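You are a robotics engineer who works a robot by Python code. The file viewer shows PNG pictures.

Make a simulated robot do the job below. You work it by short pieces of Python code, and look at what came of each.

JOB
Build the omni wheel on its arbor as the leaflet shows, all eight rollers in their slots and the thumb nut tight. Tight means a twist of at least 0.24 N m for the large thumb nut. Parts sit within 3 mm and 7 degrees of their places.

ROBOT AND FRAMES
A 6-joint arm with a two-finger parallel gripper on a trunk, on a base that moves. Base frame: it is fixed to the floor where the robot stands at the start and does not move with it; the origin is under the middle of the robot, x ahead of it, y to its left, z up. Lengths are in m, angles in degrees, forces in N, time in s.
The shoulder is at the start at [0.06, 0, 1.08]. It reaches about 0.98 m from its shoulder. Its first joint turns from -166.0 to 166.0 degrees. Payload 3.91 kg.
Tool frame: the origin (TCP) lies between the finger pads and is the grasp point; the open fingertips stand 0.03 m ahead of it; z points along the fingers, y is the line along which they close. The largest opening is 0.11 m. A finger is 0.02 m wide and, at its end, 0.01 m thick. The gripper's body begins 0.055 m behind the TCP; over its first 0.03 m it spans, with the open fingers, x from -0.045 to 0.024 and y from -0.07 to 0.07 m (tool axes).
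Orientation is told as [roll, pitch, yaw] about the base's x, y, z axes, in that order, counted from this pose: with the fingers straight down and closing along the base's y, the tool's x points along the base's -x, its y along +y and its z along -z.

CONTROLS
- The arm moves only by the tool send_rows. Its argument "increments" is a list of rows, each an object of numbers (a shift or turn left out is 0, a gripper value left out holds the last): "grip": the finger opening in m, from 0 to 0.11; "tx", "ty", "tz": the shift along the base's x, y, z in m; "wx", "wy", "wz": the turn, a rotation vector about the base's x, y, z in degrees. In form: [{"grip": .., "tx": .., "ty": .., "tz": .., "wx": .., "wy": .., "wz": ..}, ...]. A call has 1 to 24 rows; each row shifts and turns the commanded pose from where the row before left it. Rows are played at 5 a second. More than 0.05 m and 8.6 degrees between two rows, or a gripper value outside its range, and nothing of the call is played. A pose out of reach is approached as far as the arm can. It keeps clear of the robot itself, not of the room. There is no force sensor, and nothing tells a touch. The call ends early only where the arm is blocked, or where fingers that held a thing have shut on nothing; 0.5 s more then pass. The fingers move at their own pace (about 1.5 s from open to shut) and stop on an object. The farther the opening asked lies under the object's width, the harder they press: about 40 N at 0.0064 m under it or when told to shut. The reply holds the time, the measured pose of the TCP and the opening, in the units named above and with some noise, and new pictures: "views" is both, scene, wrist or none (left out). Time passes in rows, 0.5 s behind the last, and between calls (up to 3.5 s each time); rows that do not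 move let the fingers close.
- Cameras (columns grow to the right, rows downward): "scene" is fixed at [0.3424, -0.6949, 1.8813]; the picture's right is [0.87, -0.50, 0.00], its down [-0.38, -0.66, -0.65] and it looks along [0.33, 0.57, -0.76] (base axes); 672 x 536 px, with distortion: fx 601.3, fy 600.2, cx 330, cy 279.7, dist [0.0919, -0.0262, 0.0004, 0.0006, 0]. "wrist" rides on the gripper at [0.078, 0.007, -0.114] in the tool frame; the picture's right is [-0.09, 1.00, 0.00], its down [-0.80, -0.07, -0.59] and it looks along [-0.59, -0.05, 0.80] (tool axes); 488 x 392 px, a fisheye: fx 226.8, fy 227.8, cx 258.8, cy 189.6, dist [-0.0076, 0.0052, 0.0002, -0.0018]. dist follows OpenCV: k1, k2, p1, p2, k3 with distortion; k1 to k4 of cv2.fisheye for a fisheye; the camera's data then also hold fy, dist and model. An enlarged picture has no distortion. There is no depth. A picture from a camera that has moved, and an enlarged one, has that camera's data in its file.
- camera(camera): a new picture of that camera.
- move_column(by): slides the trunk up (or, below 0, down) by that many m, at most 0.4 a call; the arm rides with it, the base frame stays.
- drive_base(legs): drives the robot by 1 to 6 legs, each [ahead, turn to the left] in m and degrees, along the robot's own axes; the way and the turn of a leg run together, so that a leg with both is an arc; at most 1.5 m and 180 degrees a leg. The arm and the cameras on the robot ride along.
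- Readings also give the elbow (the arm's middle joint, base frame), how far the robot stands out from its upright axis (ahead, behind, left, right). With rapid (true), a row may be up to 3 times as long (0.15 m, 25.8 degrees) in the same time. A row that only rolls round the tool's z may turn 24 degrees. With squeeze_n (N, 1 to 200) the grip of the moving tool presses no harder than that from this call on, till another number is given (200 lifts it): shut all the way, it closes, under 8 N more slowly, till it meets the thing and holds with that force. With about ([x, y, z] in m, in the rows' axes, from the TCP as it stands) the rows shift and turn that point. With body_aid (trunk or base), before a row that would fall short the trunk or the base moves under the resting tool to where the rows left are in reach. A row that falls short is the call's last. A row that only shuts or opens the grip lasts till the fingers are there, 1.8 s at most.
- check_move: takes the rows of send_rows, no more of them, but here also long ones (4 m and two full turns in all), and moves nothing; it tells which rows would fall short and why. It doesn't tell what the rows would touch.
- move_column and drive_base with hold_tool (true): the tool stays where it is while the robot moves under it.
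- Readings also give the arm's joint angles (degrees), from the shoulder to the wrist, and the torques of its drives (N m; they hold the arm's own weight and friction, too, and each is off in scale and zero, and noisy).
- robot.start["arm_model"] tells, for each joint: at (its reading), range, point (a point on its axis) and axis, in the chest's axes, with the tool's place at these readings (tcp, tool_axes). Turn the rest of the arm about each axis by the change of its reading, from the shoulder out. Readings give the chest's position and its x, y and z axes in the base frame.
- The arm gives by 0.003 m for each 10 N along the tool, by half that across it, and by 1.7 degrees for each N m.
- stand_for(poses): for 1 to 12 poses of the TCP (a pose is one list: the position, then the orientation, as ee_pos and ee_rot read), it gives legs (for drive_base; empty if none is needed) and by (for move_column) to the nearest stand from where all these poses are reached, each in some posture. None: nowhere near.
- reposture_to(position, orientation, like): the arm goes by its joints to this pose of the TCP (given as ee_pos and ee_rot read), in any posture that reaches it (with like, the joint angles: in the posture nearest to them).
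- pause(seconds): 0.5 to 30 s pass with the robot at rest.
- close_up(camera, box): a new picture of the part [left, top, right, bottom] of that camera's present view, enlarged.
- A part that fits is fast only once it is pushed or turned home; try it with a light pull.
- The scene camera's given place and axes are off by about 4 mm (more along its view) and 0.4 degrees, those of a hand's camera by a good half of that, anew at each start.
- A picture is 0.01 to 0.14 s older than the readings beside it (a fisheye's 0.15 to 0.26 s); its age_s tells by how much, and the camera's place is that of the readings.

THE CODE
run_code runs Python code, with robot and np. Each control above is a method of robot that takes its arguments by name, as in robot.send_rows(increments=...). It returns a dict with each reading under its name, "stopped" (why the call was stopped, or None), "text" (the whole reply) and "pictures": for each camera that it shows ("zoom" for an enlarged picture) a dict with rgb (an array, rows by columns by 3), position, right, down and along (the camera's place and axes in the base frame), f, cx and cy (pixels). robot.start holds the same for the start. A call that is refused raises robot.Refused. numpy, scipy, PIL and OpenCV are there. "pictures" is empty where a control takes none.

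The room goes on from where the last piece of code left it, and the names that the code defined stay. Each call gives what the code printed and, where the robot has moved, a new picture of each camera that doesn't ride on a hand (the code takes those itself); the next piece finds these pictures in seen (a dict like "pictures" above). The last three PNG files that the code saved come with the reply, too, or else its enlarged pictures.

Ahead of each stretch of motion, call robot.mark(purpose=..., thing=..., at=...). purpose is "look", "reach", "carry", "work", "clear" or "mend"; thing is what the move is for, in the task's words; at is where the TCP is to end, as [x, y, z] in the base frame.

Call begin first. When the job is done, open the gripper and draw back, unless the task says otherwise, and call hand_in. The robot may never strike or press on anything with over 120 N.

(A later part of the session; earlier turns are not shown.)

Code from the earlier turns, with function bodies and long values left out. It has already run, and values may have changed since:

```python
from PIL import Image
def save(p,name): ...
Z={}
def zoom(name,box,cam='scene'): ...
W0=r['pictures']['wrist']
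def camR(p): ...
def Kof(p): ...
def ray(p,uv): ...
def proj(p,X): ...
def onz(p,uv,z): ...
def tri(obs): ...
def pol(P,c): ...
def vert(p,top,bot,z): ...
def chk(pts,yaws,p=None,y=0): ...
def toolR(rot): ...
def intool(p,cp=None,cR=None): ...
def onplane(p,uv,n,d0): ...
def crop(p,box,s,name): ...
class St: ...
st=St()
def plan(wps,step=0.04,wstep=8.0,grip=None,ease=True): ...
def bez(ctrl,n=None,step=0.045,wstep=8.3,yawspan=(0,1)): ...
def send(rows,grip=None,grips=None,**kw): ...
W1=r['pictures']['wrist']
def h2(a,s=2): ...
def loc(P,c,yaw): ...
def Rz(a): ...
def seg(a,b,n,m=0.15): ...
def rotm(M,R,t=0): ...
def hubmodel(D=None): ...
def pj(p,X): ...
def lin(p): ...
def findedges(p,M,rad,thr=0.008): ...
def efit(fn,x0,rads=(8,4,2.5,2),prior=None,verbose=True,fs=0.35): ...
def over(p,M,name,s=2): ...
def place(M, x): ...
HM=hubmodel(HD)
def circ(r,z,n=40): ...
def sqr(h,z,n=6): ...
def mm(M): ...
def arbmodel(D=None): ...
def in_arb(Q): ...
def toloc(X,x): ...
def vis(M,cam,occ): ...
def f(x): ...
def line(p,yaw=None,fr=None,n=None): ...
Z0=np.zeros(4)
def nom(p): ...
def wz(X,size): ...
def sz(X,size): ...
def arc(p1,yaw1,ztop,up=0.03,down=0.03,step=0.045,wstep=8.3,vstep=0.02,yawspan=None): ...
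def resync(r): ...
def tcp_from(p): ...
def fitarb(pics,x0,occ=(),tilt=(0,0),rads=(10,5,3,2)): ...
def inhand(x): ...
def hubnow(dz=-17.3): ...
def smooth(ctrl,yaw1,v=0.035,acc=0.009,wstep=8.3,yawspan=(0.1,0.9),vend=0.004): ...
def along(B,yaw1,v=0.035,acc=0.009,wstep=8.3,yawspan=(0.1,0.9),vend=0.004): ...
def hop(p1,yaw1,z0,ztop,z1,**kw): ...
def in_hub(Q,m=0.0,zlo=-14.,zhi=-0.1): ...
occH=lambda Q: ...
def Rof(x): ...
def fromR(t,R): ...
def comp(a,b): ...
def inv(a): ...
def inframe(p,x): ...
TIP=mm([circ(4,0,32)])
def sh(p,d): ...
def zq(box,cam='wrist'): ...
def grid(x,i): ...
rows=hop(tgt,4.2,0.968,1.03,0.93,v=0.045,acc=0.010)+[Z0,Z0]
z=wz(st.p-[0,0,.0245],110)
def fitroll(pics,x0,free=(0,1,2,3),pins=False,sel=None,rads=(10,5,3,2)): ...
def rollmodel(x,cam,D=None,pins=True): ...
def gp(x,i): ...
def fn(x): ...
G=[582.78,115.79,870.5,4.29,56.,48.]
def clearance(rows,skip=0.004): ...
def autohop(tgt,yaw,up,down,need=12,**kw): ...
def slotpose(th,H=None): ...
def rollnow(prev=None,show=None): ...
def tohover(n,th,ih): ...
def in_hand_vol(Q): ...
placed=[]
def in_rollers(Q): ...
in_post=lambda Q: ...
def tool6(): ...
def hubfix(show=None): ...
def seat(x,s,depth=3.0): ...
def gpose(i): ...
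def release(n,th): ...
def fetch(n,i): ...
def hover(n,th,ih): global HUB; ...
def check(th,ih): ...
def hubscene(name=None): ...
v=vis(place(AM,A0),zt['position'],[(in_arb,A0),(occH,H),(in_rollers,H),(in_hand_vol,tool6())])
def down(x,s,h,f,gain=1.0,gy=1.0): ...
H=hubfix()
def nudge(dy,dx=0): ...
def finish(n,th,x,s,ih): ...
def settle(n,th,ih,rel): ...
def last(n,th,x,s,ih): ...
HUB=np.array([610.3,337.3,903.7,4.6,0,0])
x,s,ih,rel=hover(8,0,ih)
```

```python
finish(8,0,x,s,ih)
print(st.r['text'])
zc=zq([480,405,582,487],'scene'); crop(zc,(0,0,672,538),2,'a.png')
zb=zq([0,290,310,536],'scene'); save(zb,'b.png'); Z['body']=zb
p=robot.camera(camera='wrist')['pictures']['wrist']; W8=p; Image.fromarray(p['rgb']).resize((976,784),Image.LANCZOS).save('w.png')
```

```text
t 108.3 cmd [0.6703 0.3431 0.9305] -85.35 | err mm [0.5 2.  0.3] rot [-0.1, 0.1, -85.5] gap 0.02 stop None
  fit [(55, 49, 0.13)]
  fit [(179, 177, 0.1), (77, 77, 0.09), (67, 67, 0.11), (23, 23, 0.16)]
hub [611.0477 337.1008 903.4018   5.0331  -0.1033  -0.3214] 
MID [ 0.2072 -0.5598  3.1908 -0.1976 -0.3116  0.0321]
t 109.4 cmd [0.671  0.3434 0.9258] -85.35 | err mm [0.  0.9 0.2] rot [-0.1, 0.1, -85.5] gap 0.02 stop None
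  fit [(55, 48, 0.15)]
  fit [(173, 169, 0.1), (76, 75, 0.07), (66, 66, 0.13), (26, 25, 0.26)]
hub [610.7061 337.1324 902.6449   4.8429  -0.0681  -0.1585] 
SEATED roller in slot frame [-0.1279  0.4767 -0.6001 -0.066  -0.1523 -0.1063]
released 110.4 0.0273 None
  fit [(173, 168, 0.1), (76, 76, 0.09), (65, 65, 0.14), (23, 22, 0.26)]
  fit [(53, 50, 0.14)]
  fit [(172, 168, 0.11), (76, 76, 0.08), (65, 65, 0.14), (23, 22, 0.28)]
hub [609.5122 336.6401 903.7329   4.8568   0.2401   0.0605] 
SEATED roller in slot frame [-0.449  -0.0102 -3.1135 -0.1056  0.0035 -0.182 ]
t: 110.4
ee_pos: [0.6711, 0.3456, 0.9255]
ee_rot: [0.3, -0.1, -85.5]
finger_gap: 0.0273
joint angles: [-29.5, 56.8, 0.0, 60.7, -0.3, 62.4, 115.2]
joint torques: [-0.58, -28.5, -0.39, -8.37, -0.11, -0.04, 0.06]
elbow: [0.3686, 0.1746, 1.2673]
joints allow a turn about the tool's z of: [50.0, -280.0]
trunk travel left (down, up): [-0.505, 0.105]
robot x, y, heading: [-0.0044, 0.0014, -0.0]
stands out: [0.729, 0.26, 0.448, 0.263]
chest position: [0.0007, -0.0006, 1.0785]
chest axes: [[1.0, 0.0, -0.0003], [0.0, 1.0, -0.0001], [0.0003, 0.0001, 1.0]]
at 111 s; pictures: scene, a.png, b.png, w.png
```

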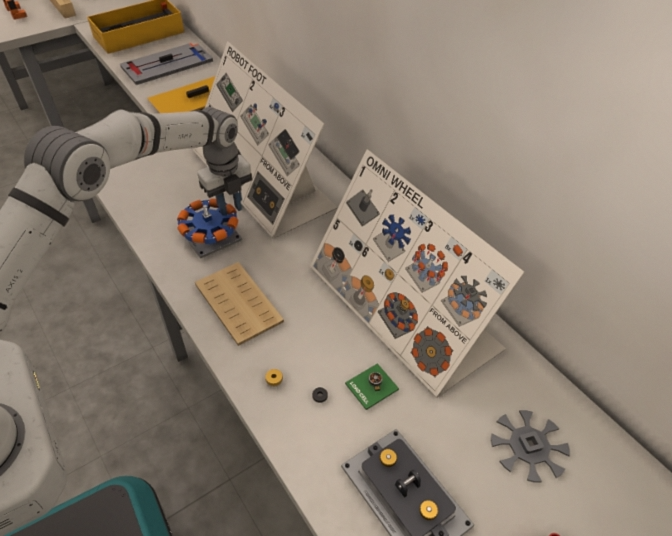

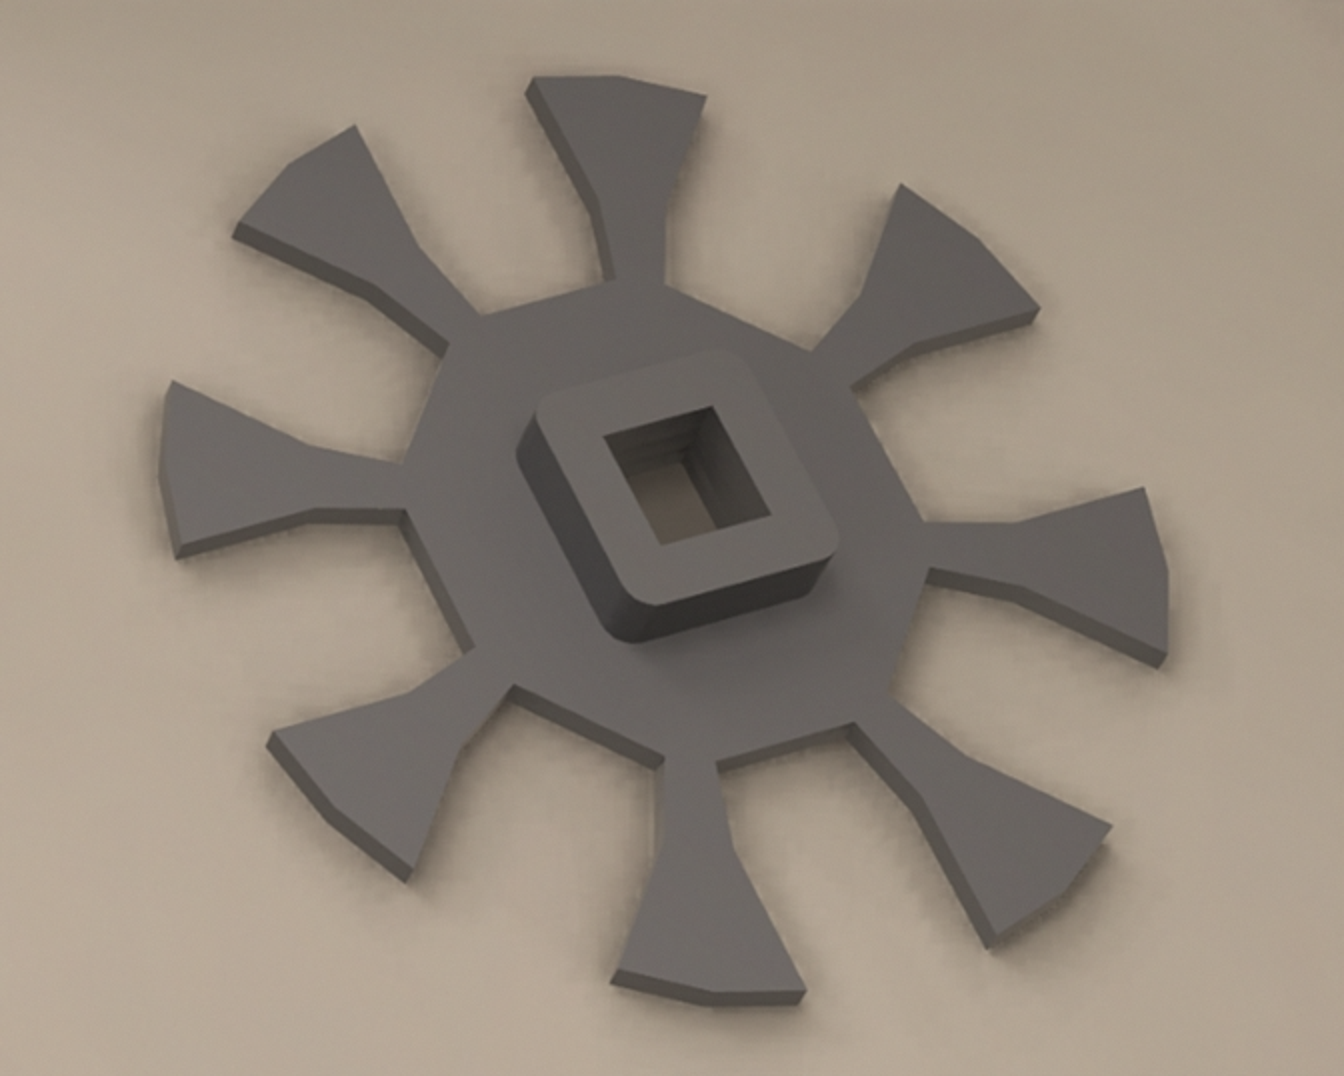

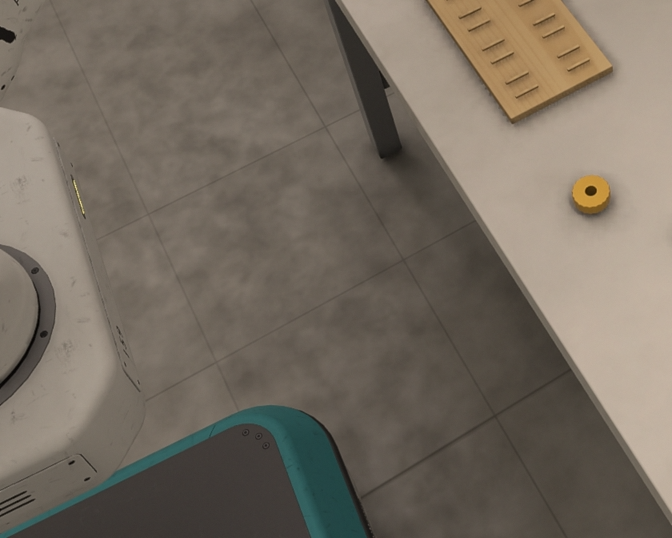

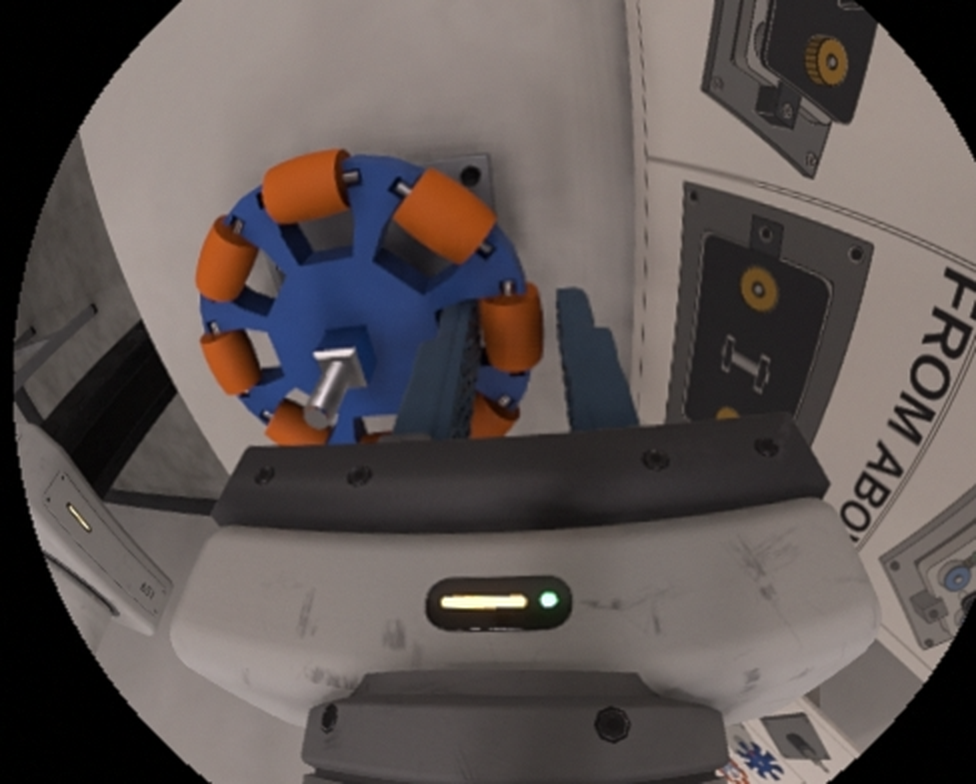

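```python
for zt in(0.88,0.92): print('carriage',zt,onz(zb,[(5,107),(42,122),(112,370),(100,420),(65,445),(0,470),(56,300)],zt)[:,:2].T)
print('base',onz(zb,[(262,405),(315,422),(365,535)],0.2)[:,:2].T,'leg',onz(zb,[(390,158)],0), 'legs wrist',onz(W0,h2([(197,287),(642,187)]),0))
CD=dict(core=34.,cw=11.,kn=46.,gw=15.5,tip=65.,ro=68.,sq=8.35,hb=12.,bw=17.)
def covmodel(D=None):
    """origin: centre of the plate's top face"""
    D=D or CD; E=[seg((D['core'],-D['cw'],0),(D['core'],D['cw'],0),8)]
    for s in(1,-1):
        P=lambda x,y:(x,s*y,0)
        E+=[seg(P(D['core'],D['cw']),P(D['kn'],D['gw']),4),seg(P(D['kn'],D['gw']),P(D['tip'],D['gw']),7),
            seg(P(D['tip'],D['gw']),P(D['ro']*np.cos(np.pi/8),D['ro']*np.sin(np.pi/8)),4)]
    E=np.vstack(E); M=[rotm(E,Rz(45*k)) for k in range(8)]+[sqr(D['sq'],D['hb'],8)]
    e=seg((D['bw'],-12,D['hb']),(D['bw'],12,D['hb']),8); M+=[rotm(e,Rz(90*k)) for k in range(4)]
    return mm(M)
zt=0.860
tips=onz(zc,h2([(533,77),(707,96),(902,183),(1040,307),(1144,487),(1167,654),(1112,826),(997,935),(807,990),(619,968),(413,867),(273,732),(181,544),(173,381),(241,221),(356,124)]),zt); c=tips.mean(0); print(c,pol(tips,c).T)
y0=np.mean((pol(tips,c)[:,1].reshape(8,2).mean(1)+22.5+10)%45-10); print(y0)
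print(loc(onz(zc,h2([(716,762),(855,721),(734,850),(807,990),(922,793),(997,935)]),zt),c,y0)); print(vert(zc,h2((619,968)),h2((610,983)),zt)); print(vert(zc,h2((655,605)),h2((633,643)),zt+.012))
sq=onz(zc,h2([(603,436),(713,406),(771,515),(661,545)]),zt+.012); print(loc(sq,c,y0))
```

```text
carriage 0.88 [[ 0.1332  0.159   0.1562  0.1383  0.1105  0.0638  0.1311]
 [ 0.2429  0.2088 -0.0635 -0.1    -0.1066 -0.1017  0.021 ]]
carriage 0.92 [[ 0.1416  0.1664  0.1637  0.1464  0.1198  0.075   0.1396]
 [ 0.2055  0.1727 -0.0887 -0.1238 -0.1301 -0.1254 -0.0076]]
base [[ 0.1877  0.2401  0.2463]
 [ 0.2186  0.162  -0.0055]] leg [[0.4859 0.6374 0.    ]] legs wrist [[ 0.6095 -0.8566  0.    ]
 [ 0.4833  0.6667  0.    ]]
[ 0.8988 -0.4481  0.86  ] [[  67.3   67.2   67.2   67.    67.1   67.1   67.3   67.4   67.3   67.1   67.    67.3   67.3   67.2   67.1   67.4]
 [  63.8   42.8   18.6   -2.2  -26.4  -47.5  -71.5  -92.3 -116.2 -137.1 -161.4  177.8  153.6  132.6  108.4   87.5]]
30.656249999999996
[[-31.35 -16.85   0.  ]
 [-16.46 -31.47   0.  ]
 [-42.24 -22.64   0.  ]
 [-56.36 -36.78   0.  ]
 [-22.07 -42.26   0.  ]
 [-36.64 -56.55   0.  ]]
(array([ 0.8496, -0.4938,  0.86  ]), np.float64(-0.0049000468498481276), array([0.0043, 0.0026]))
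(array([ 0.8823, -0.4602,  0.872 ]), np.float64(-0.011811680825186133), array([0.273 , 0.1529]))
[[  0.14  11.7   12.  ]
 [ 11.86  -0.09  12.  ]
 [  0.04 -11.77  12.  ]
 [-11.54  -0.06  12.  ]]
at 111 s; pictures: none, as the robot has not moved
```

```python
CD=dict(core=34.,cw=10.45,kn=46.,gw=14.,tip=66.,ro=68.,sq=8.35,hb=12.,bw=16.); ck=list(CD)
x=efit(lambda x:[(zc,place(covmodel(dict(zip(ck,x[6:]))),x[:6]))],[898.8,-448.1,860,-14.35,0,.36]+list(CD.values()),rads=(5,3,2,2),prior=lambda x:[(x[11]-68)*30]); print(x[:6],dict(zip(ck,x[6:].round(2))))
CD['bw']=round(x[-1]); CM=covmodel(); covS=x[:6]
tgt=[0.655,0.29,1.01]
robot.mark(purpose='clear',thing='roller 8',at=tgt)
a=st.p.copy()
B=np.array([a+[0,0,.03],a+[0,0,.08],tgt]); t=np.linspace(0,1,300)[:,None]; B=(1-t)**2*B[0]+2*t*(1-t)*B[1]+t*t*B[2]
r=send(along(np.vstack([np.linspace(a,B[0],100),B]),-70,v=.04,yawspan=(.45,1)))
hubscene('a.png')
robot.mark(purpose='reach',thing='grey cover',at=[0.901,-0.448,0.887])
r=robot.drive_base(legs=[[0.0,-60],[0.25,40]],hold_tool=True); st.r=r; print(r['text'])
```

```text
fit [(368, 356, 0.07)]
[ 899.6802 -447.6495  858.4237  -14.2447    0.1411    0.311 ] {'core': np.float64(34.01), 'cw': np.float64(10.46), 'kn': np.float64(46.0), 'gw': np.float64(13.96), 'tip': np.float64(66.0), 'ro': np.float64(68.0), 'sq': np.float64(8.35), 'hb': np.float64(12.06), 'bw': np.float64(16.05)}
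t 112.6 cmd [0.655 0.29  1.01 ] -70.0 | err mm [ 0.2 -0.3 -1. ] rot [0.5, 0.2, -70.1] gap 0.0273 stop None
  fit [(233, 224, 0.11)]
scene: hub moved by [-0.6722 -0.0495 -0.1343  0.1109 -0.1156 -0.2993]
t: 128.0
ee_pos: [0.6569, 0.2863, 1.0098]
ee_rot: [0.1, 0.3, -70.6]
finger_gap: 0.0273
joint angles: [-69.6, 38.7, 0.0, 81.3, 0.3, 59.7, 118.4]
joint torques: [-0.09, -23.73, -1.0, -8.57, -0.09, 0.02, 0.07]
elbow: [0.4337, 0.0331, 1.3687]
trunk travel left (down, up): [-0.505, 0.105]
robot x, y, heading: [0.184, -0.1544, -21.7]
stands out: [0.334, 0.26, 0.67, 0.263]
chest position: [0.1849, -0.1511, 1.0802]
chest axes: [[0.9293, -0.3693, 0.0001], [0.3693, 0.9293, -0.0002], [0.0, 0.0002, 1.0]]
at 128 s; pictures: scene, a.png
```

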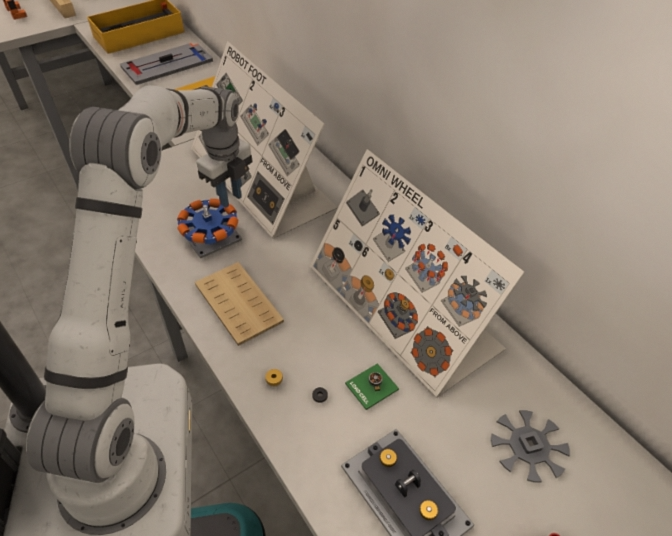

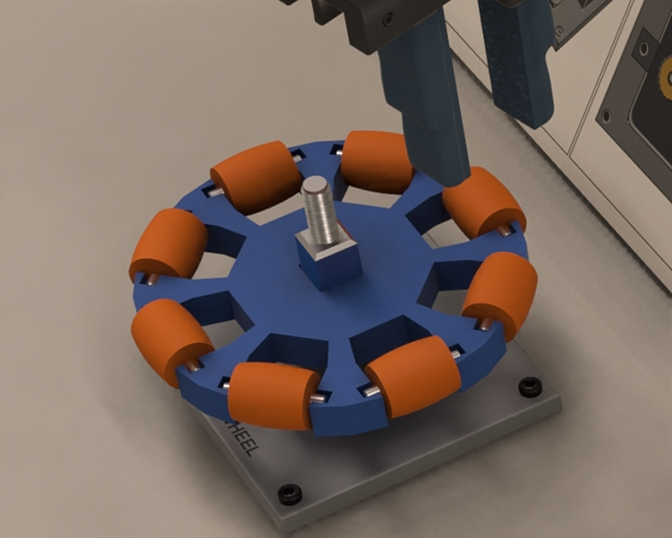

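```python
resync(r); HUB=np.array([610.3,337.5,903.7,4.6,0,0])
z=wz(HUB[:3]/1000,150); v=vis(place(HM,HUB),z['position'],[(in_hand_vol,tool6()),(in_rollers,HUB),(in_post,HUB)])
H=efit(lambda x:[(z,place(HM,list(x)+[0,0])[v])],HUB[:4],rads=(14,10,6,3,2)); H=efit(lambda x:[(z,place(HM,x)[v])],list(H)+[0,0],rads=(3,2)); print(H); over(z,place(HM,H)[v],'a.png')
assert np.abs(H[:3]-HUB[:3]).max()<6
st.p=st.p+(HUB[:3]-H[:3])/1000; st.yaw+=(HUB[3]-H[3])*.5
tgt=[0.9043,-0.4446,0.906]
rows=smooth([(0.56,0.0,1.03),(0.56,-0.42,1.03),(0.80,-0.445,1.03),(0.9043,-0.4446,1.03),(0.9043,-0.4446,0.98),tgt],-14.1,v=0.047,acc=0.011,yawspan=(0,.85))+[Z0,Z0]
print(len(rows),(np.cumsum(rows,0)+np.r_[st.p,st.yaw])[::2])
cr=[np.sum(rows[i:i+2],0) for i in range(0,len(rows),2)]
print(robot.check_move(increments=[dict(tx=float(d[0]),ty=float(d[1]),tz=float(d[2]),wz=float(d[3])) for d in cr]+[dict(tz=-0.02)])['text'])
```

```text
Traceback (most recent call last):
  File "code56", line 2, in <module>
    z=wz(HUB[:3]/1000,150); v=vis(place(HM,HUB),z['position'],[(in_hand_vol,tool6()),(in_rollers,HUB),(in_post,HUB)])
  File "code17", line 15, in wz
    u=proj(nom(W1),X)[0]; return nom(zq([u[0]-size/2,u[1]-size/2,u[0]+size/2,u[1]+size/2]))
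                                     ~~^^^^^^^^^^^^^^^^^^^^^^^^^^^^^^^^^^^^^^^^^^^^^^^^^^^
  File "code27", line 6, in zq
    def zq(box,cam='wrist'): return sh(_zq(box,cam),(-.5,-.5))
                                       ~~~^^^^^^^^^
  File "code14", line 62, in zq
    def zq(box,cam='wrist'): return robot.close_up(camera=cam,box=[int(round(b)) for b in box])['pictures']['zoom']
                                    ~~~~~~~~~~~~~~^^^^^^^^^^^^^^^^^^^^^^^^^^^^^^^^^^^^^^^^^^^^^
Refused: -12 is not a number from 0 to 392
at 128 s; pictures: none, as the robot has not moved
```

```python
def wz(X,size):
    u=proj(nom(W1),X)[0]; u=np.clip(u,size/2,np.array([488,392])-size/2); return nom(zq([u[0]-size/2,u[1]-size/2,u[0]+size/2,u[1]+size/2]))
z=wz(HUB[:3]/1000,125); v=vis(place(HM,HUB),z['position'],[(in_hand_vol,tool6()),(in_rollers,HUB),(in_post,HUB)])
H=efit(lambda x:[(z,place(HM,list(x)+[0,0])[v])],HUB[:4],rads=(14,10,6,3,2)); H=efit(lambda x:[(z,place(HM,x)[v])],list(H)+[0,0],rads=(3,2)); print(H); over(z,place(HM,H)[v],'a.png')
assert np.abs(H[:3]-HUB[:3]).max()<6
st.p=st.p+(HUB[:3]-H[:3])/1000; st.yaw+=(HUB[3]-H[3])*.5
tgt=[0.9043,-0.4446,0.906]
rows=smooth([(0.56,0.0,1.03),(0.56,-0.42,1.03),(0.80,-0.445,1.03),(0.9043,-0.4446,1.03),(0.9043,-0.4446,0.98),tgt],-14.1,v=0.047,acc=0.011,yawspan=(0,.85))+[Z0,Z0]
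print(len(rows),(np.cumsum(rows,0)+np.r_[st.p,st.yaw])[::2])
cr=[np.sum(rows[i:i+2],0) for i in range(0,len(rows),2)]
print(robot.check_move(increments=[dict(tx=float(d[0]),ty=float(d[1]),tz=float(d[2]),wz=float(d[3])) for d in cr]+[dict(tz=-0.02)])['text'])
```

```text
fit [(292, 289, 0.1)]
  fit [(291, 288, 0.09)]
[611.3014 338.0845 901.9489   4.1861  -0.0965  -0.191 ]
27 [[  0.6535   0.2786   1.012  -69.8715]
 [  0.6406   0.2349   1.0145 -66.699 ]
 [  0.6225   0.1536   1.0183 -60.9009]
 [  0.6108   0.0637   1.0215 -54.5888]
 [  0.6082  -0.027    1.024  -48.2767]
 [  0.616   -0.1174   1.026  -41.9647]
 [  0.6365  -0.2057   1.0271 -35.6526]
 [  0.6726  -0.2888   1.0273 -29.3405]
 [  0.7271  -0.3611   1.0252 -23.0284]
 [  0.7994  -0.4147   1.0175 -16.7164]
 [  0.8793  -0.442    0.9888 -14.1   ]
 [  0.9039  -0.4446   0.9305 -14.1   ]
 [  0.9043  -0.4446   0.906  -14.1   ]
 [  0.9043  -0.4446   0.906  -14.1   ]]
every row is in reach
at 128 s; pictures: scene, a.png
```

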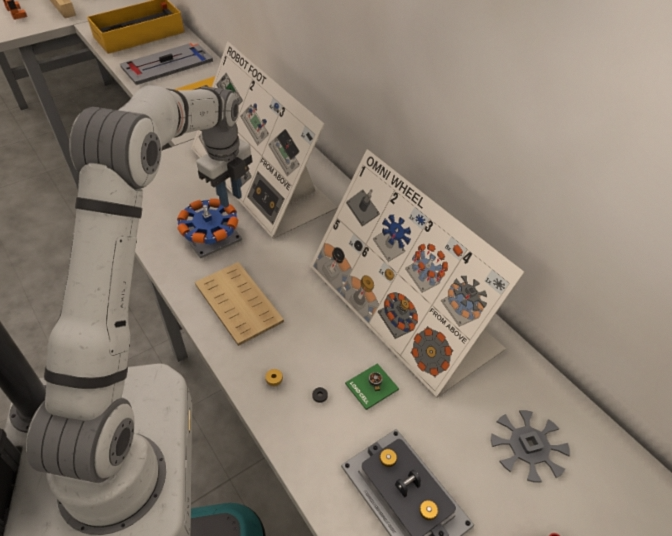

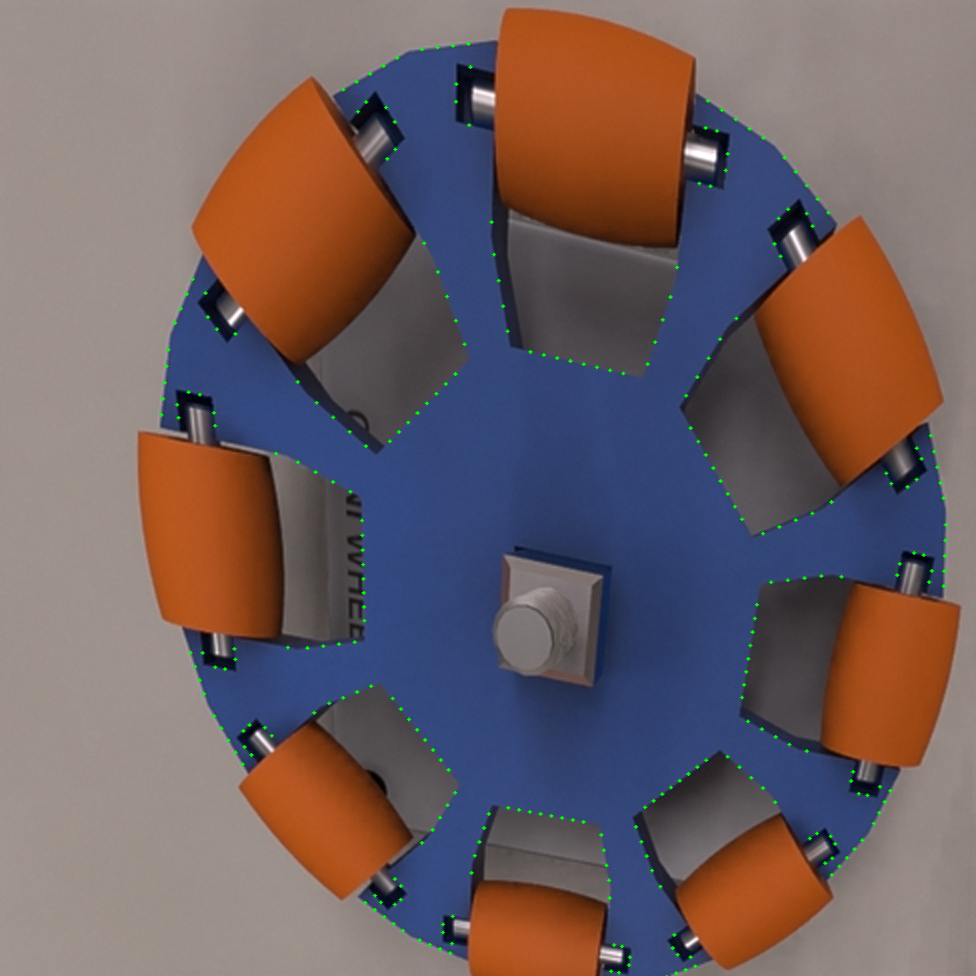

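```python
rows=smooth([(0.56,0.0,1.03),(0.56,-0.42,1.03),(0.80,-0.445,1.03),(0.9043,-0.4446,1.03),(0.9043,-0.4446,0.98),tgt],-14.1,v=0.0495,acc=0.012,yawspan=(0,.85)); print(len(rows))
robot.mark(purpose='reach',thing='grey cover',at=[0.9043,-0.4446,0.887])
r=send(rows,grip=0.045); robot.pause(seconds=0.5)
def in_fingers(Q):
    x,y,z=Q[...,0],abs(Q[...,1]),Q[...,2]; g=st.r['finger_gap']*500
    return ((abs(x)<11.5)&(y>g-1)&(y<g+np.where(z<-13,11.5,18))&(z>-31))|((z>54)&(x>-26))
in_boss=lambda Q:(np.maximum(abs(Q[...,0]),abs(Q[...,1]))<16)&(Q[...,2]<11.7)
def covnow(x0,show=None,occ=(),rads=(14,9,5,3)):
    c=np.array(x0[:3])/1000; Rw=Rz(st.yaw)
    pics=[wz(c+Rw@np.array(o)/1000,s) for o,s in [((-5,0,0),195),((-38,-30,0),105),((-38,30,0),105),((0,0,12),75)]]
    v=vis(place(CM,x0),pics[0]['position'],[(in_fingers,tool6()),(in_boss,x0)]+list(occ))
    x=efit(lambda x:[(pics[0],place(CM,list(x)+list(x0[4:]))[v])],x0[:4],rads=rads,verbose=False)
    x=efit(lambda x:[(p,place(CM,x)[v]) for p in pics],list(x)+list(x0[4:]),rads=(3,2,2))
    if show: over(pics[0],place(CM,x)[v],show)
    covnow.pics=pics
    return x
C=covnow([904.3,-444.6,855.5,-14.1,0,0],'a.png'); print(C)
```

```text
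24
t 133.3 cmd [ 0.9043 -0.4446  0.906 ] -14.1 | err mm [ 0.4  0.4 -1.6] rot [0.3, 0.3, -14.4] gap 0.0453 stop None
  fit [(290, 272, 0.16), (120, 116, 0.15), (101, 95, 0.21), (92, 88, 0.21)]
[ 902.9154 -445.5914  855.1555  -13.7244    0.0778   -0.2553]
at 134 s; pictures: scene, a.png
```

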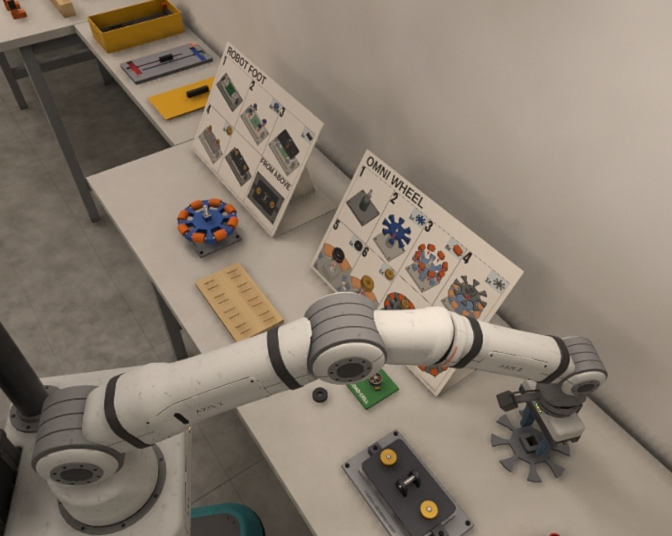

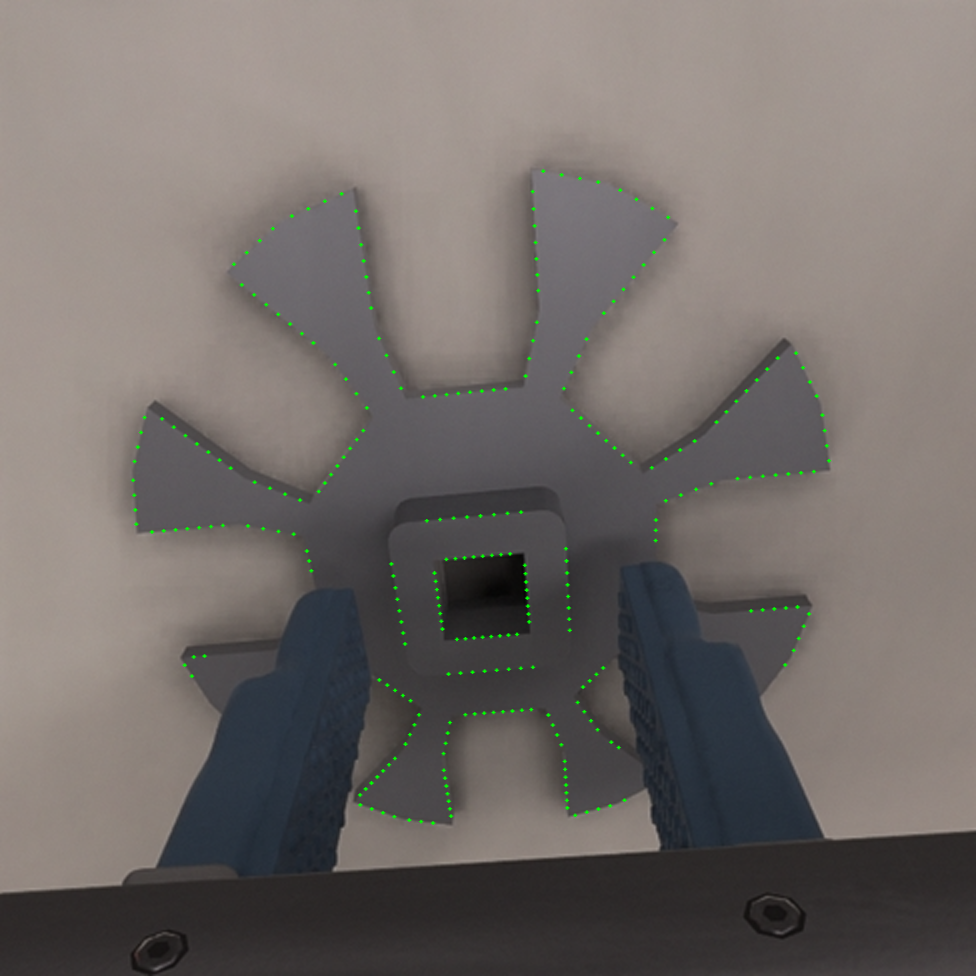

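```python
tgt=(C[:3]+[0,0.1,31.7])/1000
rows=line(tgt,yaw=C[3]-0.15,fr=[4,7,5.5,2.5])+[Z0]*5
r=send(rows,grips={5:0.0}); print(r['joint torques'])
C=covnow(C,'a.png'); ihc=comp(inv(tool6()),C); print(C,ihc)
```

```text
t 136.6 cmd [ 0.9029 -0.4455  0.8869] -13.87 | err mm [ 1.1  1.2 -0.9] rot [0.2, 0.3, -13.7] gap 0.0311 stop None
[-0.8, -30.2, -0.56, -8.81, -0.04, -0.03, 0.03]
  fit [(243, 230, 0.17), (92, 85, 0.16), (92, 83, 0.17), (57, 57, 0.19)]
[ 901.8242 -445.4115  855.8356  -13.8313    0.1158   -0.2478] [ -1.0785  -0.1841 -31.02     0.043    0.1719  -0.2128]
at 137 s; pictures: scene, a.png
```

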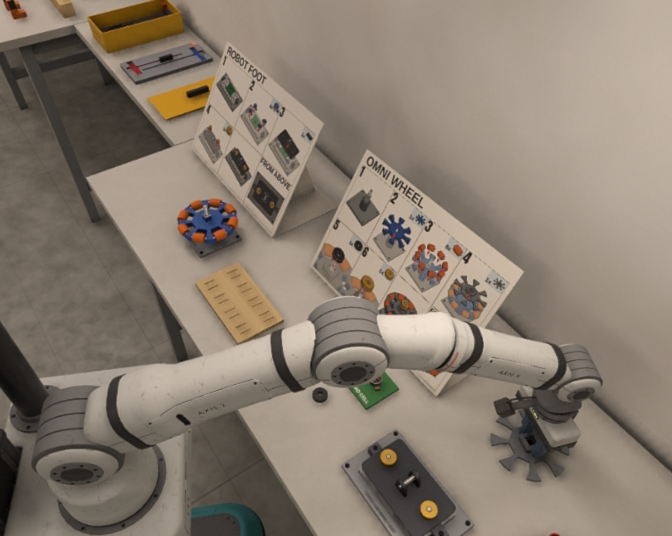

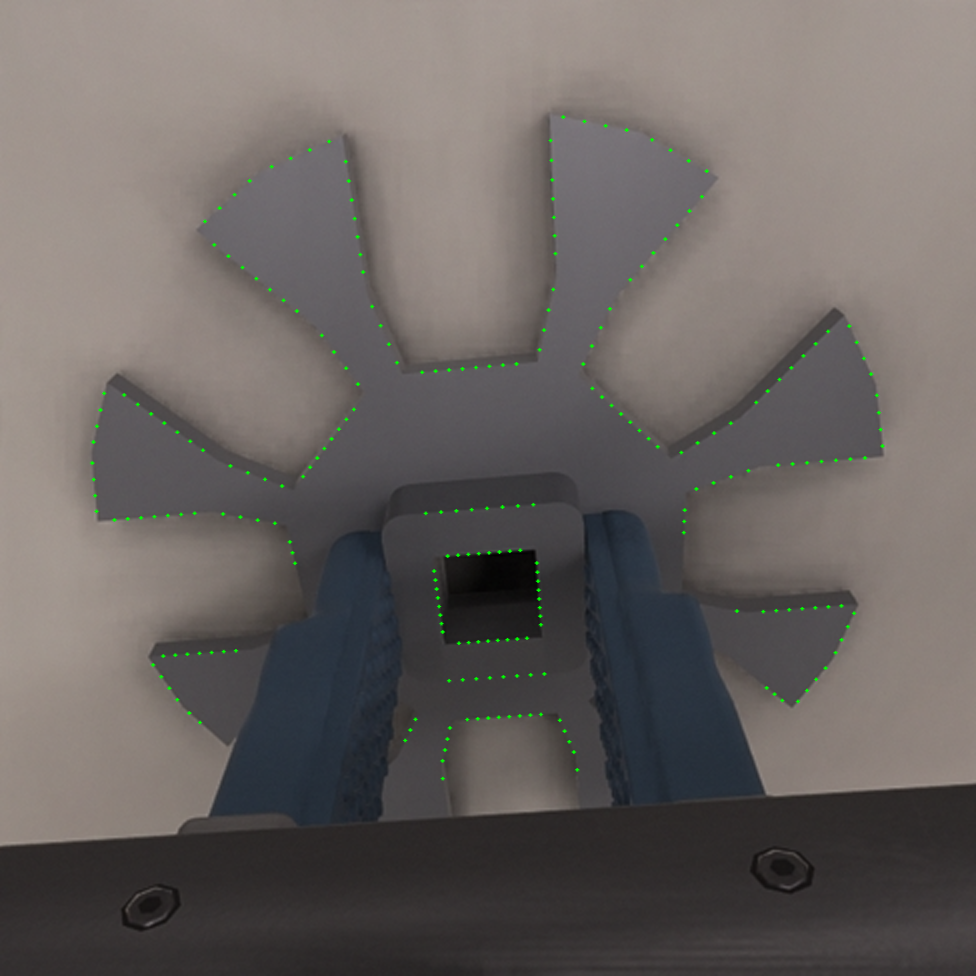

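```python
robot.mark(purpose='carry',thing='grey cover',at=[0.6114,0.3378,0.9397])
r=send(line(st.p+[0,0,.02],fr=[3,7,7,3])); assert not r['stopped']
C=covnow(comp(tool6(),ihc)); ih2=comp(inv(tool6()),C); print(ih2-ihc); assert np.abs(ih2-ihc).max()<0.4
tgt=np.array([0.6112,0.3378,0.990])
rows=smooth([(0.903,-0.4455,1.0),(0.86,-0.4455,1.02),(0.56,-0.45,1.0),(0.58,-0.05,0.99),(0.6112,0.29,1.015),tgt],4.4,v=0.0495,acc=0.010,yawspan=(0.1,.9)); print(len(rows),(np.cumsum(rows,0)+np.r_[st.p,st.yaw])[::2])
assert len(rows)<=25
if len(rows)>24: rows=smooth([(0.903,-0.4455,1.0),(0.86,-0.4455,1.02),(0.56,-0.45,1.0),(0.58,-0.05,0.99),(0.6112,0.29,1.015),tgt],4.4,v=0.0499,acc=0.012,yawspan=(0.1,.9))
r=send(rows); assert not r['stopped']; robot.pause(seconds=0.6)
C=covnow(comp(tool6(),ihc),'a.png',rads=(4,3)); print(C,comp(inv(tool6()),C))
s6=sz([.610,.341,.93],100); save(s6,'b.png')
```

```text
t 137.8 cmd [ 0.9029 -0.4455  0.9069] -13.87 | err mm [ 0.6  0.4 -1.1] rot [0.2, 0.4, -13.7] gap 0.0311 stop None
  fit [(242, 230, 0.16), (91, 84, 0.2), (89, 86, 0.18), (56, 51, 0.2)]
[-0.0293  0.0062  0.0266 -0.0076  0.0423  0.0681]
25 [[  0.9028  -0.4455   0.9135 -13.8744]
 [  0.8929  -0.445    0.9531 -13.8744]
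 [  0.8286  -0.4278   0.9902 -13.1798]
 [  0.7506  -0.3745   1.0004 -10.9279]
 [  0.6923  -0.2992   1.0021  -8.676 ]
 [  0.6525  -0.2125   1.0019  -6.4241]
 [  0.6269  -0.1204   1.0015  -4.1722]
 [  0.6119  -0.0261   1.0013  -1.9203]
 [  0.6049   0.0693   1.0012   0.3316]
 [  0.6038   0.1648   1.001    2.5835]
 [  0.607    0.2564   0.9996   4.4   ]
 [  0.6103   0.316    0.9954   4.4   ]
 [  0.6112   0.3378   0.99     4.4   ]]
t 143.8 cmd [0.6112 0.3378 0.99  ] 4.4 | err mm [ 2.3 -0.8 -1.4] rot [0.0, 0.2, 4.0] gap 0.0312 stop None
  fit [(253, 241, 0.18), (93, 84, 0.13), (89, 80, 0.24), (64, 56, 0.24)]
[610.148  337.5315 959.0418   4.4516   0.2468  -0.21  ] [ -1.0695  -0.187  -30.9582   0.0516   0.2299  -0.2283]
at 144 s; pictures: scene, a.png, b.png
```

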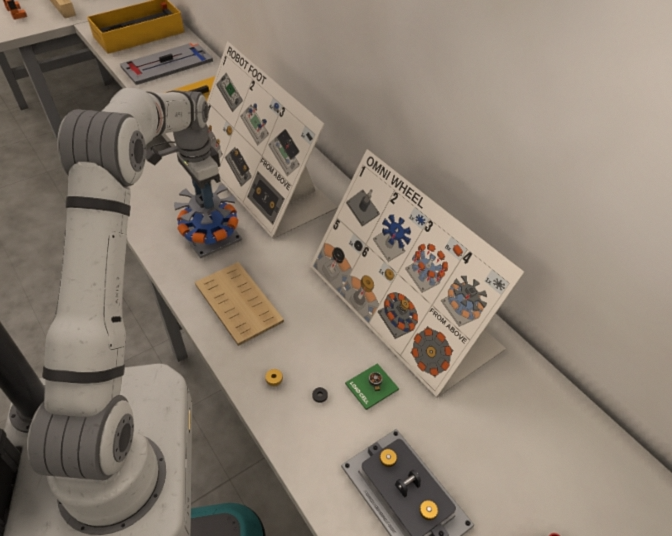

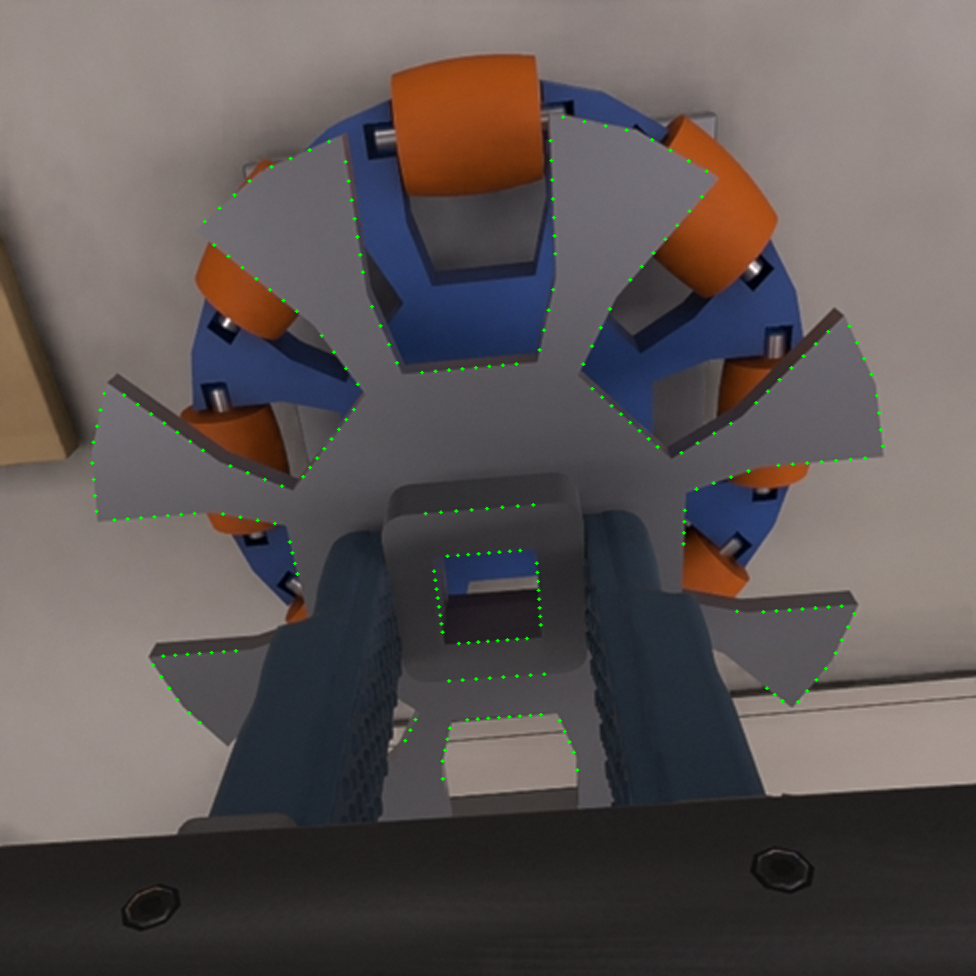

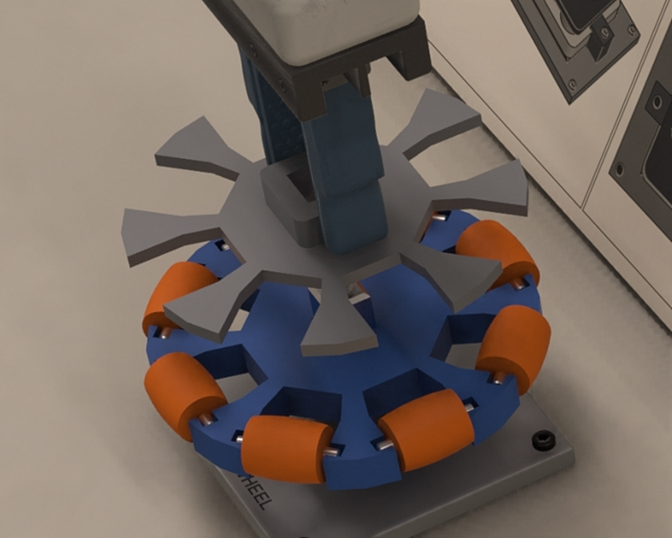

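```python
POST=mm([sqr(8,14.5,8),sqr(6.5,16,8),circ(4,40,32)])
off=efit(lambda x:[(inframe(z,H),place(POST,[x[0],x[1],0,x[2]]))],[0.3,0,-.2],rads=(4,2,2)); print('arbor in hub frame',off)
occC=lambda Q:in_hub(Q,0.8,-5.4,0.4)
def hubunder(C,H0,show=None):
    pics=covnow.pics[:3]
    occ=[(in_fingers,tool6()),(in_boss,C),(occC,C)]
    v=vis(place(HM,H0),pics[0]['position'],occ+[(in_rollers,H0),(in_post,H0)])
    x=efit(lambda x:[(pics[0],place(HM,list(x)+[0,0])[v])],H0[:4],rads=(8,5,3),verbose=False); x=np.r_[x,0,0]
    v=vis(place(HM,x),pics[0]['position'],occ+[(in_rollers,x),(in_post,x)])
    x=efit(lambda x:[(p,place(HM,x)[v]) for p in pics],x,rads=(3,2,2))
    if show: over(pics[0],place(HM,x)[v],show)
    return x
H=hubunder(C,HUB,'a.png'); rel=comp(inv(H),C); print(H,'\ncover in hub frame',rel)
assert np.abs(rel[:2]).max()<3 and abs(rel[2]-55)<3
s=comp(H,[off[0],off[1],0,off[2]*.3,0,0])
r=down(C,s,24.0,[2,5,7.5,7.5,5.5,2.5,1],0.8); robot.pause(seconds=0.5)
C=covnow(comp(tool6(),ihc),rads=(4,3)); H=hubunder(C,H,'b.png'); rel=comp(inv(H),C); print(H,'\ncover in hub frame',rel)
over(covnow.pics[3],place(POST,comp(H,[off[0],off[1],0,off[2],0,0])),'c.png')
```

```text
fit [(88, 79, 0.18)]
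arbor in hub frame [ 0.2633 -0.2864 -0.154 ]
  fit [(133, 127, 0.13), (63, 58, 0.1), (70, 70, 0.09)]
[609.1501 339.7863 904.4197   4.9703   0.3599  -0.1067] 
cover in hub frame [ 0.9297 -1.9998 54.6332 -0.5181 -0.1216 -0.0931]
t 146.2 cmd [0.6106 0.3394 0.9594] 4.87 | err mm [0.6 0.7 0.2] rot [0.0, 0.1, 4.5] gap 0.0311 stop None
  fit [(253, 240, 0.18), (93, 88, 0.16), (90, 81, 0.23), (64, 63, 0.16)]
  fit [(63, 62, 0.09), (28, 28, 0.12), (30, 30, 0.11)]
[609.6414 338.0214 903.7296   4.9364   0.3415  -0.08  ] 
cover in hub frame [ 0.0817  1.2418 24.6523 -0.0143 -0.1137 -0.0284]
at 147 s; pictures: scene, a.png, b.png, c.png
```

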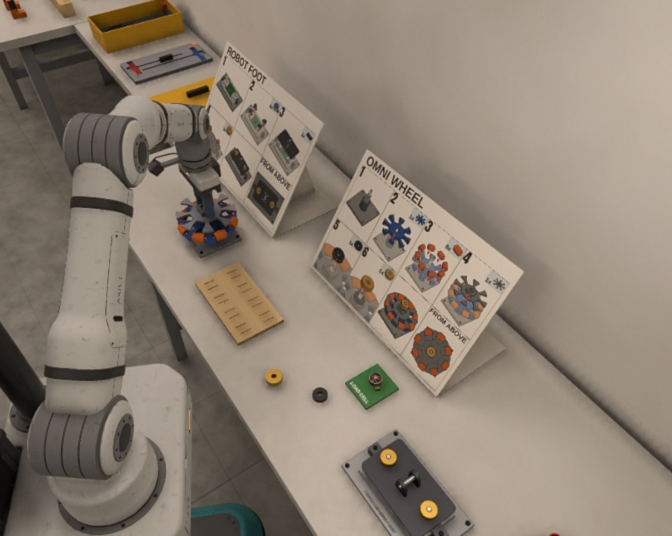

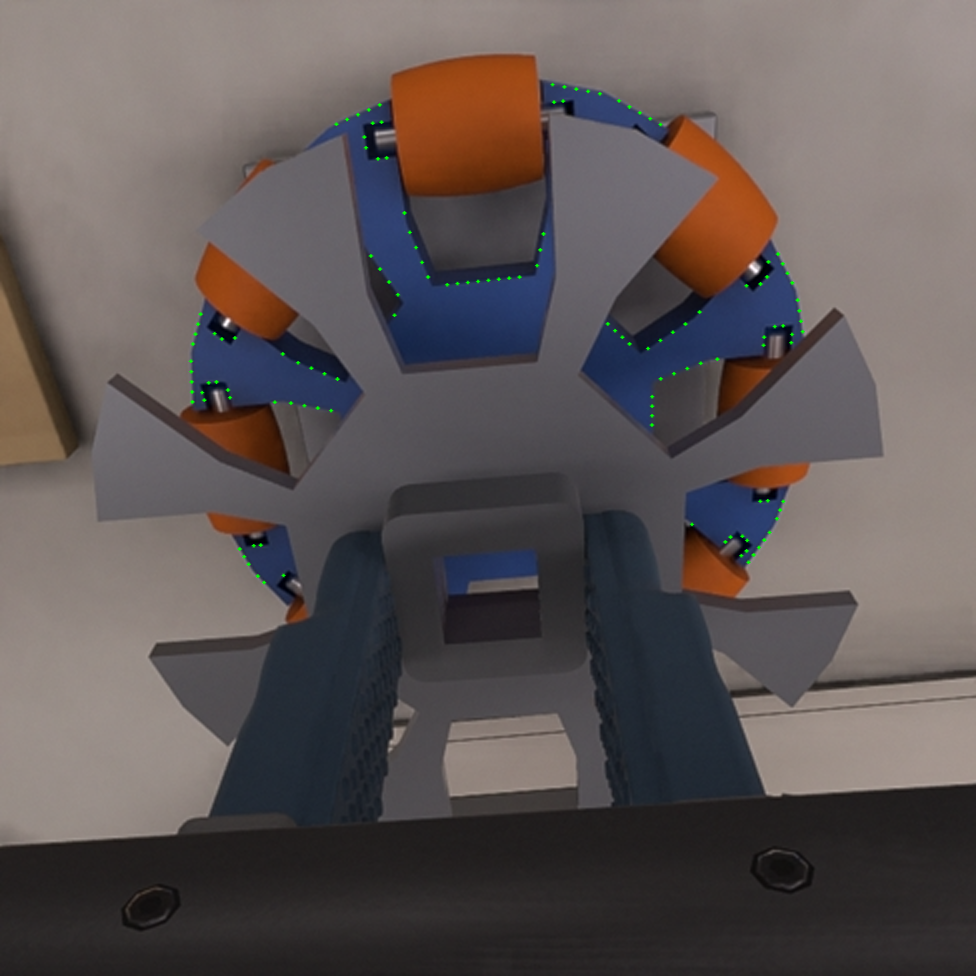

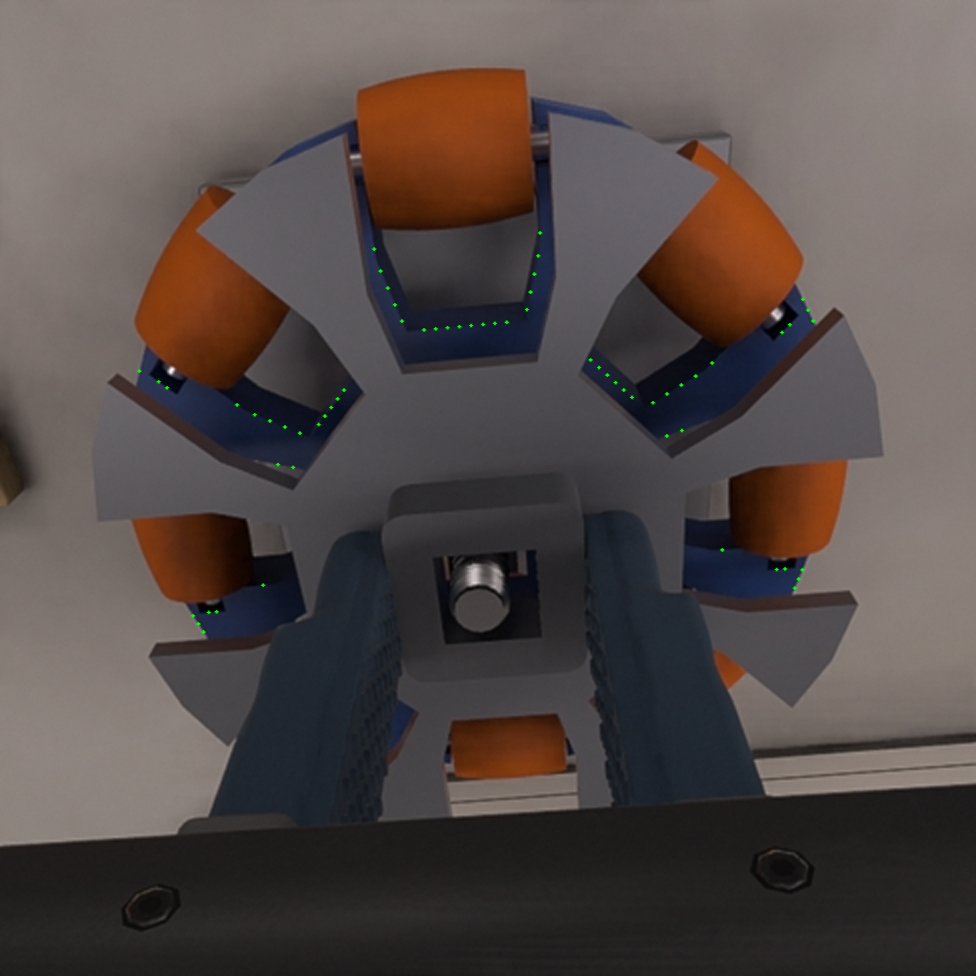

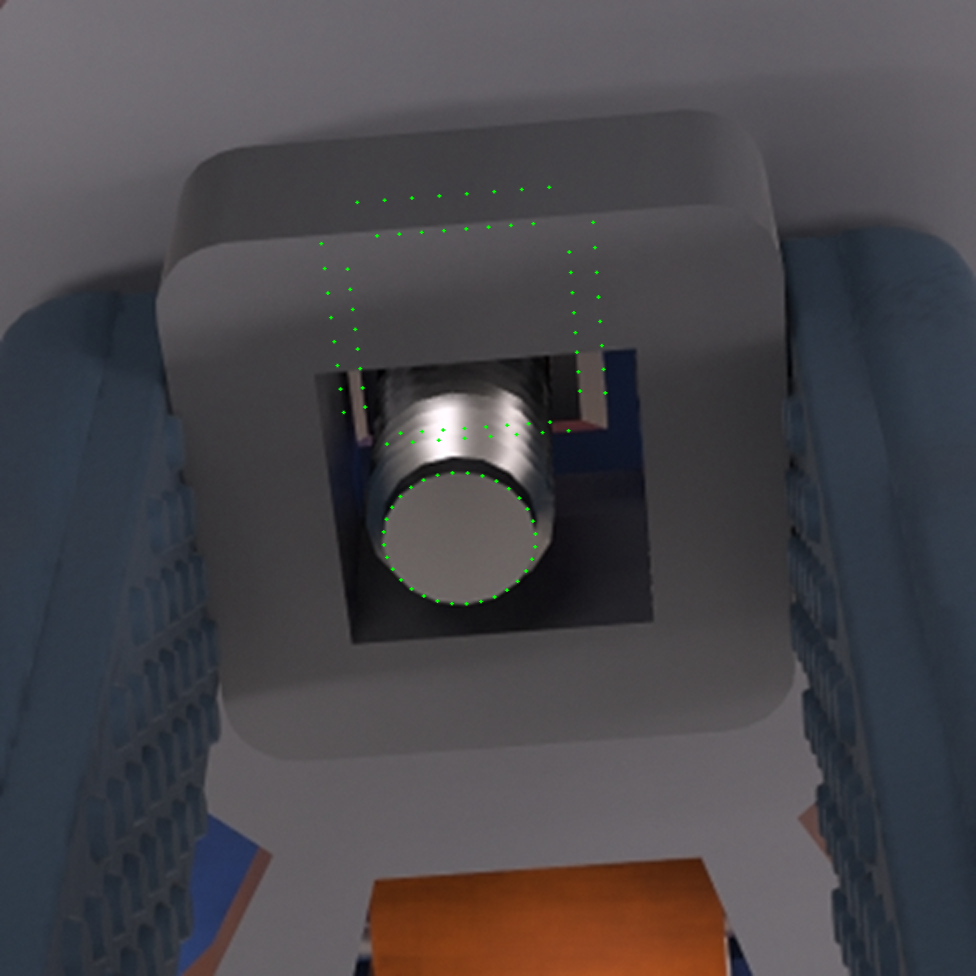

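```python
s=comp(H,[off[0],off[1],0,0,0,0])
def tipin(C,t0):
    p=inframe(covnow.pics[3],C); return efit(lambda x:[(p,place(TIP,[x[0],x[1],t0[2],0]))],t0[:2],rads=(12,8,4,2))
r=down(C,s,16.0,[.8,1.2,1.8,2,1.8,1],0.85,0); robot.pause(seconds=0.5); print(r['joint torques'])
C=covnow(comp(tool6(),ihc),rads=(4,3)); print(comp(inv(tool6()),C)); H=hubunder(C,H,'b.png'); rel=comp(inv(H),C); print(H,'\ncover in hub frame',rel); print(tipin(C,[0,0,40-rel[2]]))
save(sz([.610,.341,.91],90),'c.png')
```

```text
t 148.4 cmd [0.6109 0.3382 0.9507] 4.87 | err mm [ 1.7  0.4 -1.4] rot [0.0, 0.2, 4.5] gap 0.0311 stop None
[-0.86, -25.89, -0.45, -8.74, 0.01, -0.04, 0.08]
  fit [(249, 231, 0.19), (93, 88, 0.16), (90, 75, 0.27), (59, 58, 0.15)]
[ -1.0784  -0.1837 -30.9824   0.059    0.2251  -0.1497]
  fit [(41, 22, 0.45), (21, 13, 0.39), (18, 12, 0.35)]
[613.2764 337.9821 895.3599   4.1959  -0.7574  -1.0681] 
cover in hub frame [-2.9711 -0.1248 24.4311  0.7479  1.0603  0.863 ]
  fit [(20, 9, 0.8)]
[-0.5733 -0.0843]
at 149 s; pictures: scene, b.png, c.png
```

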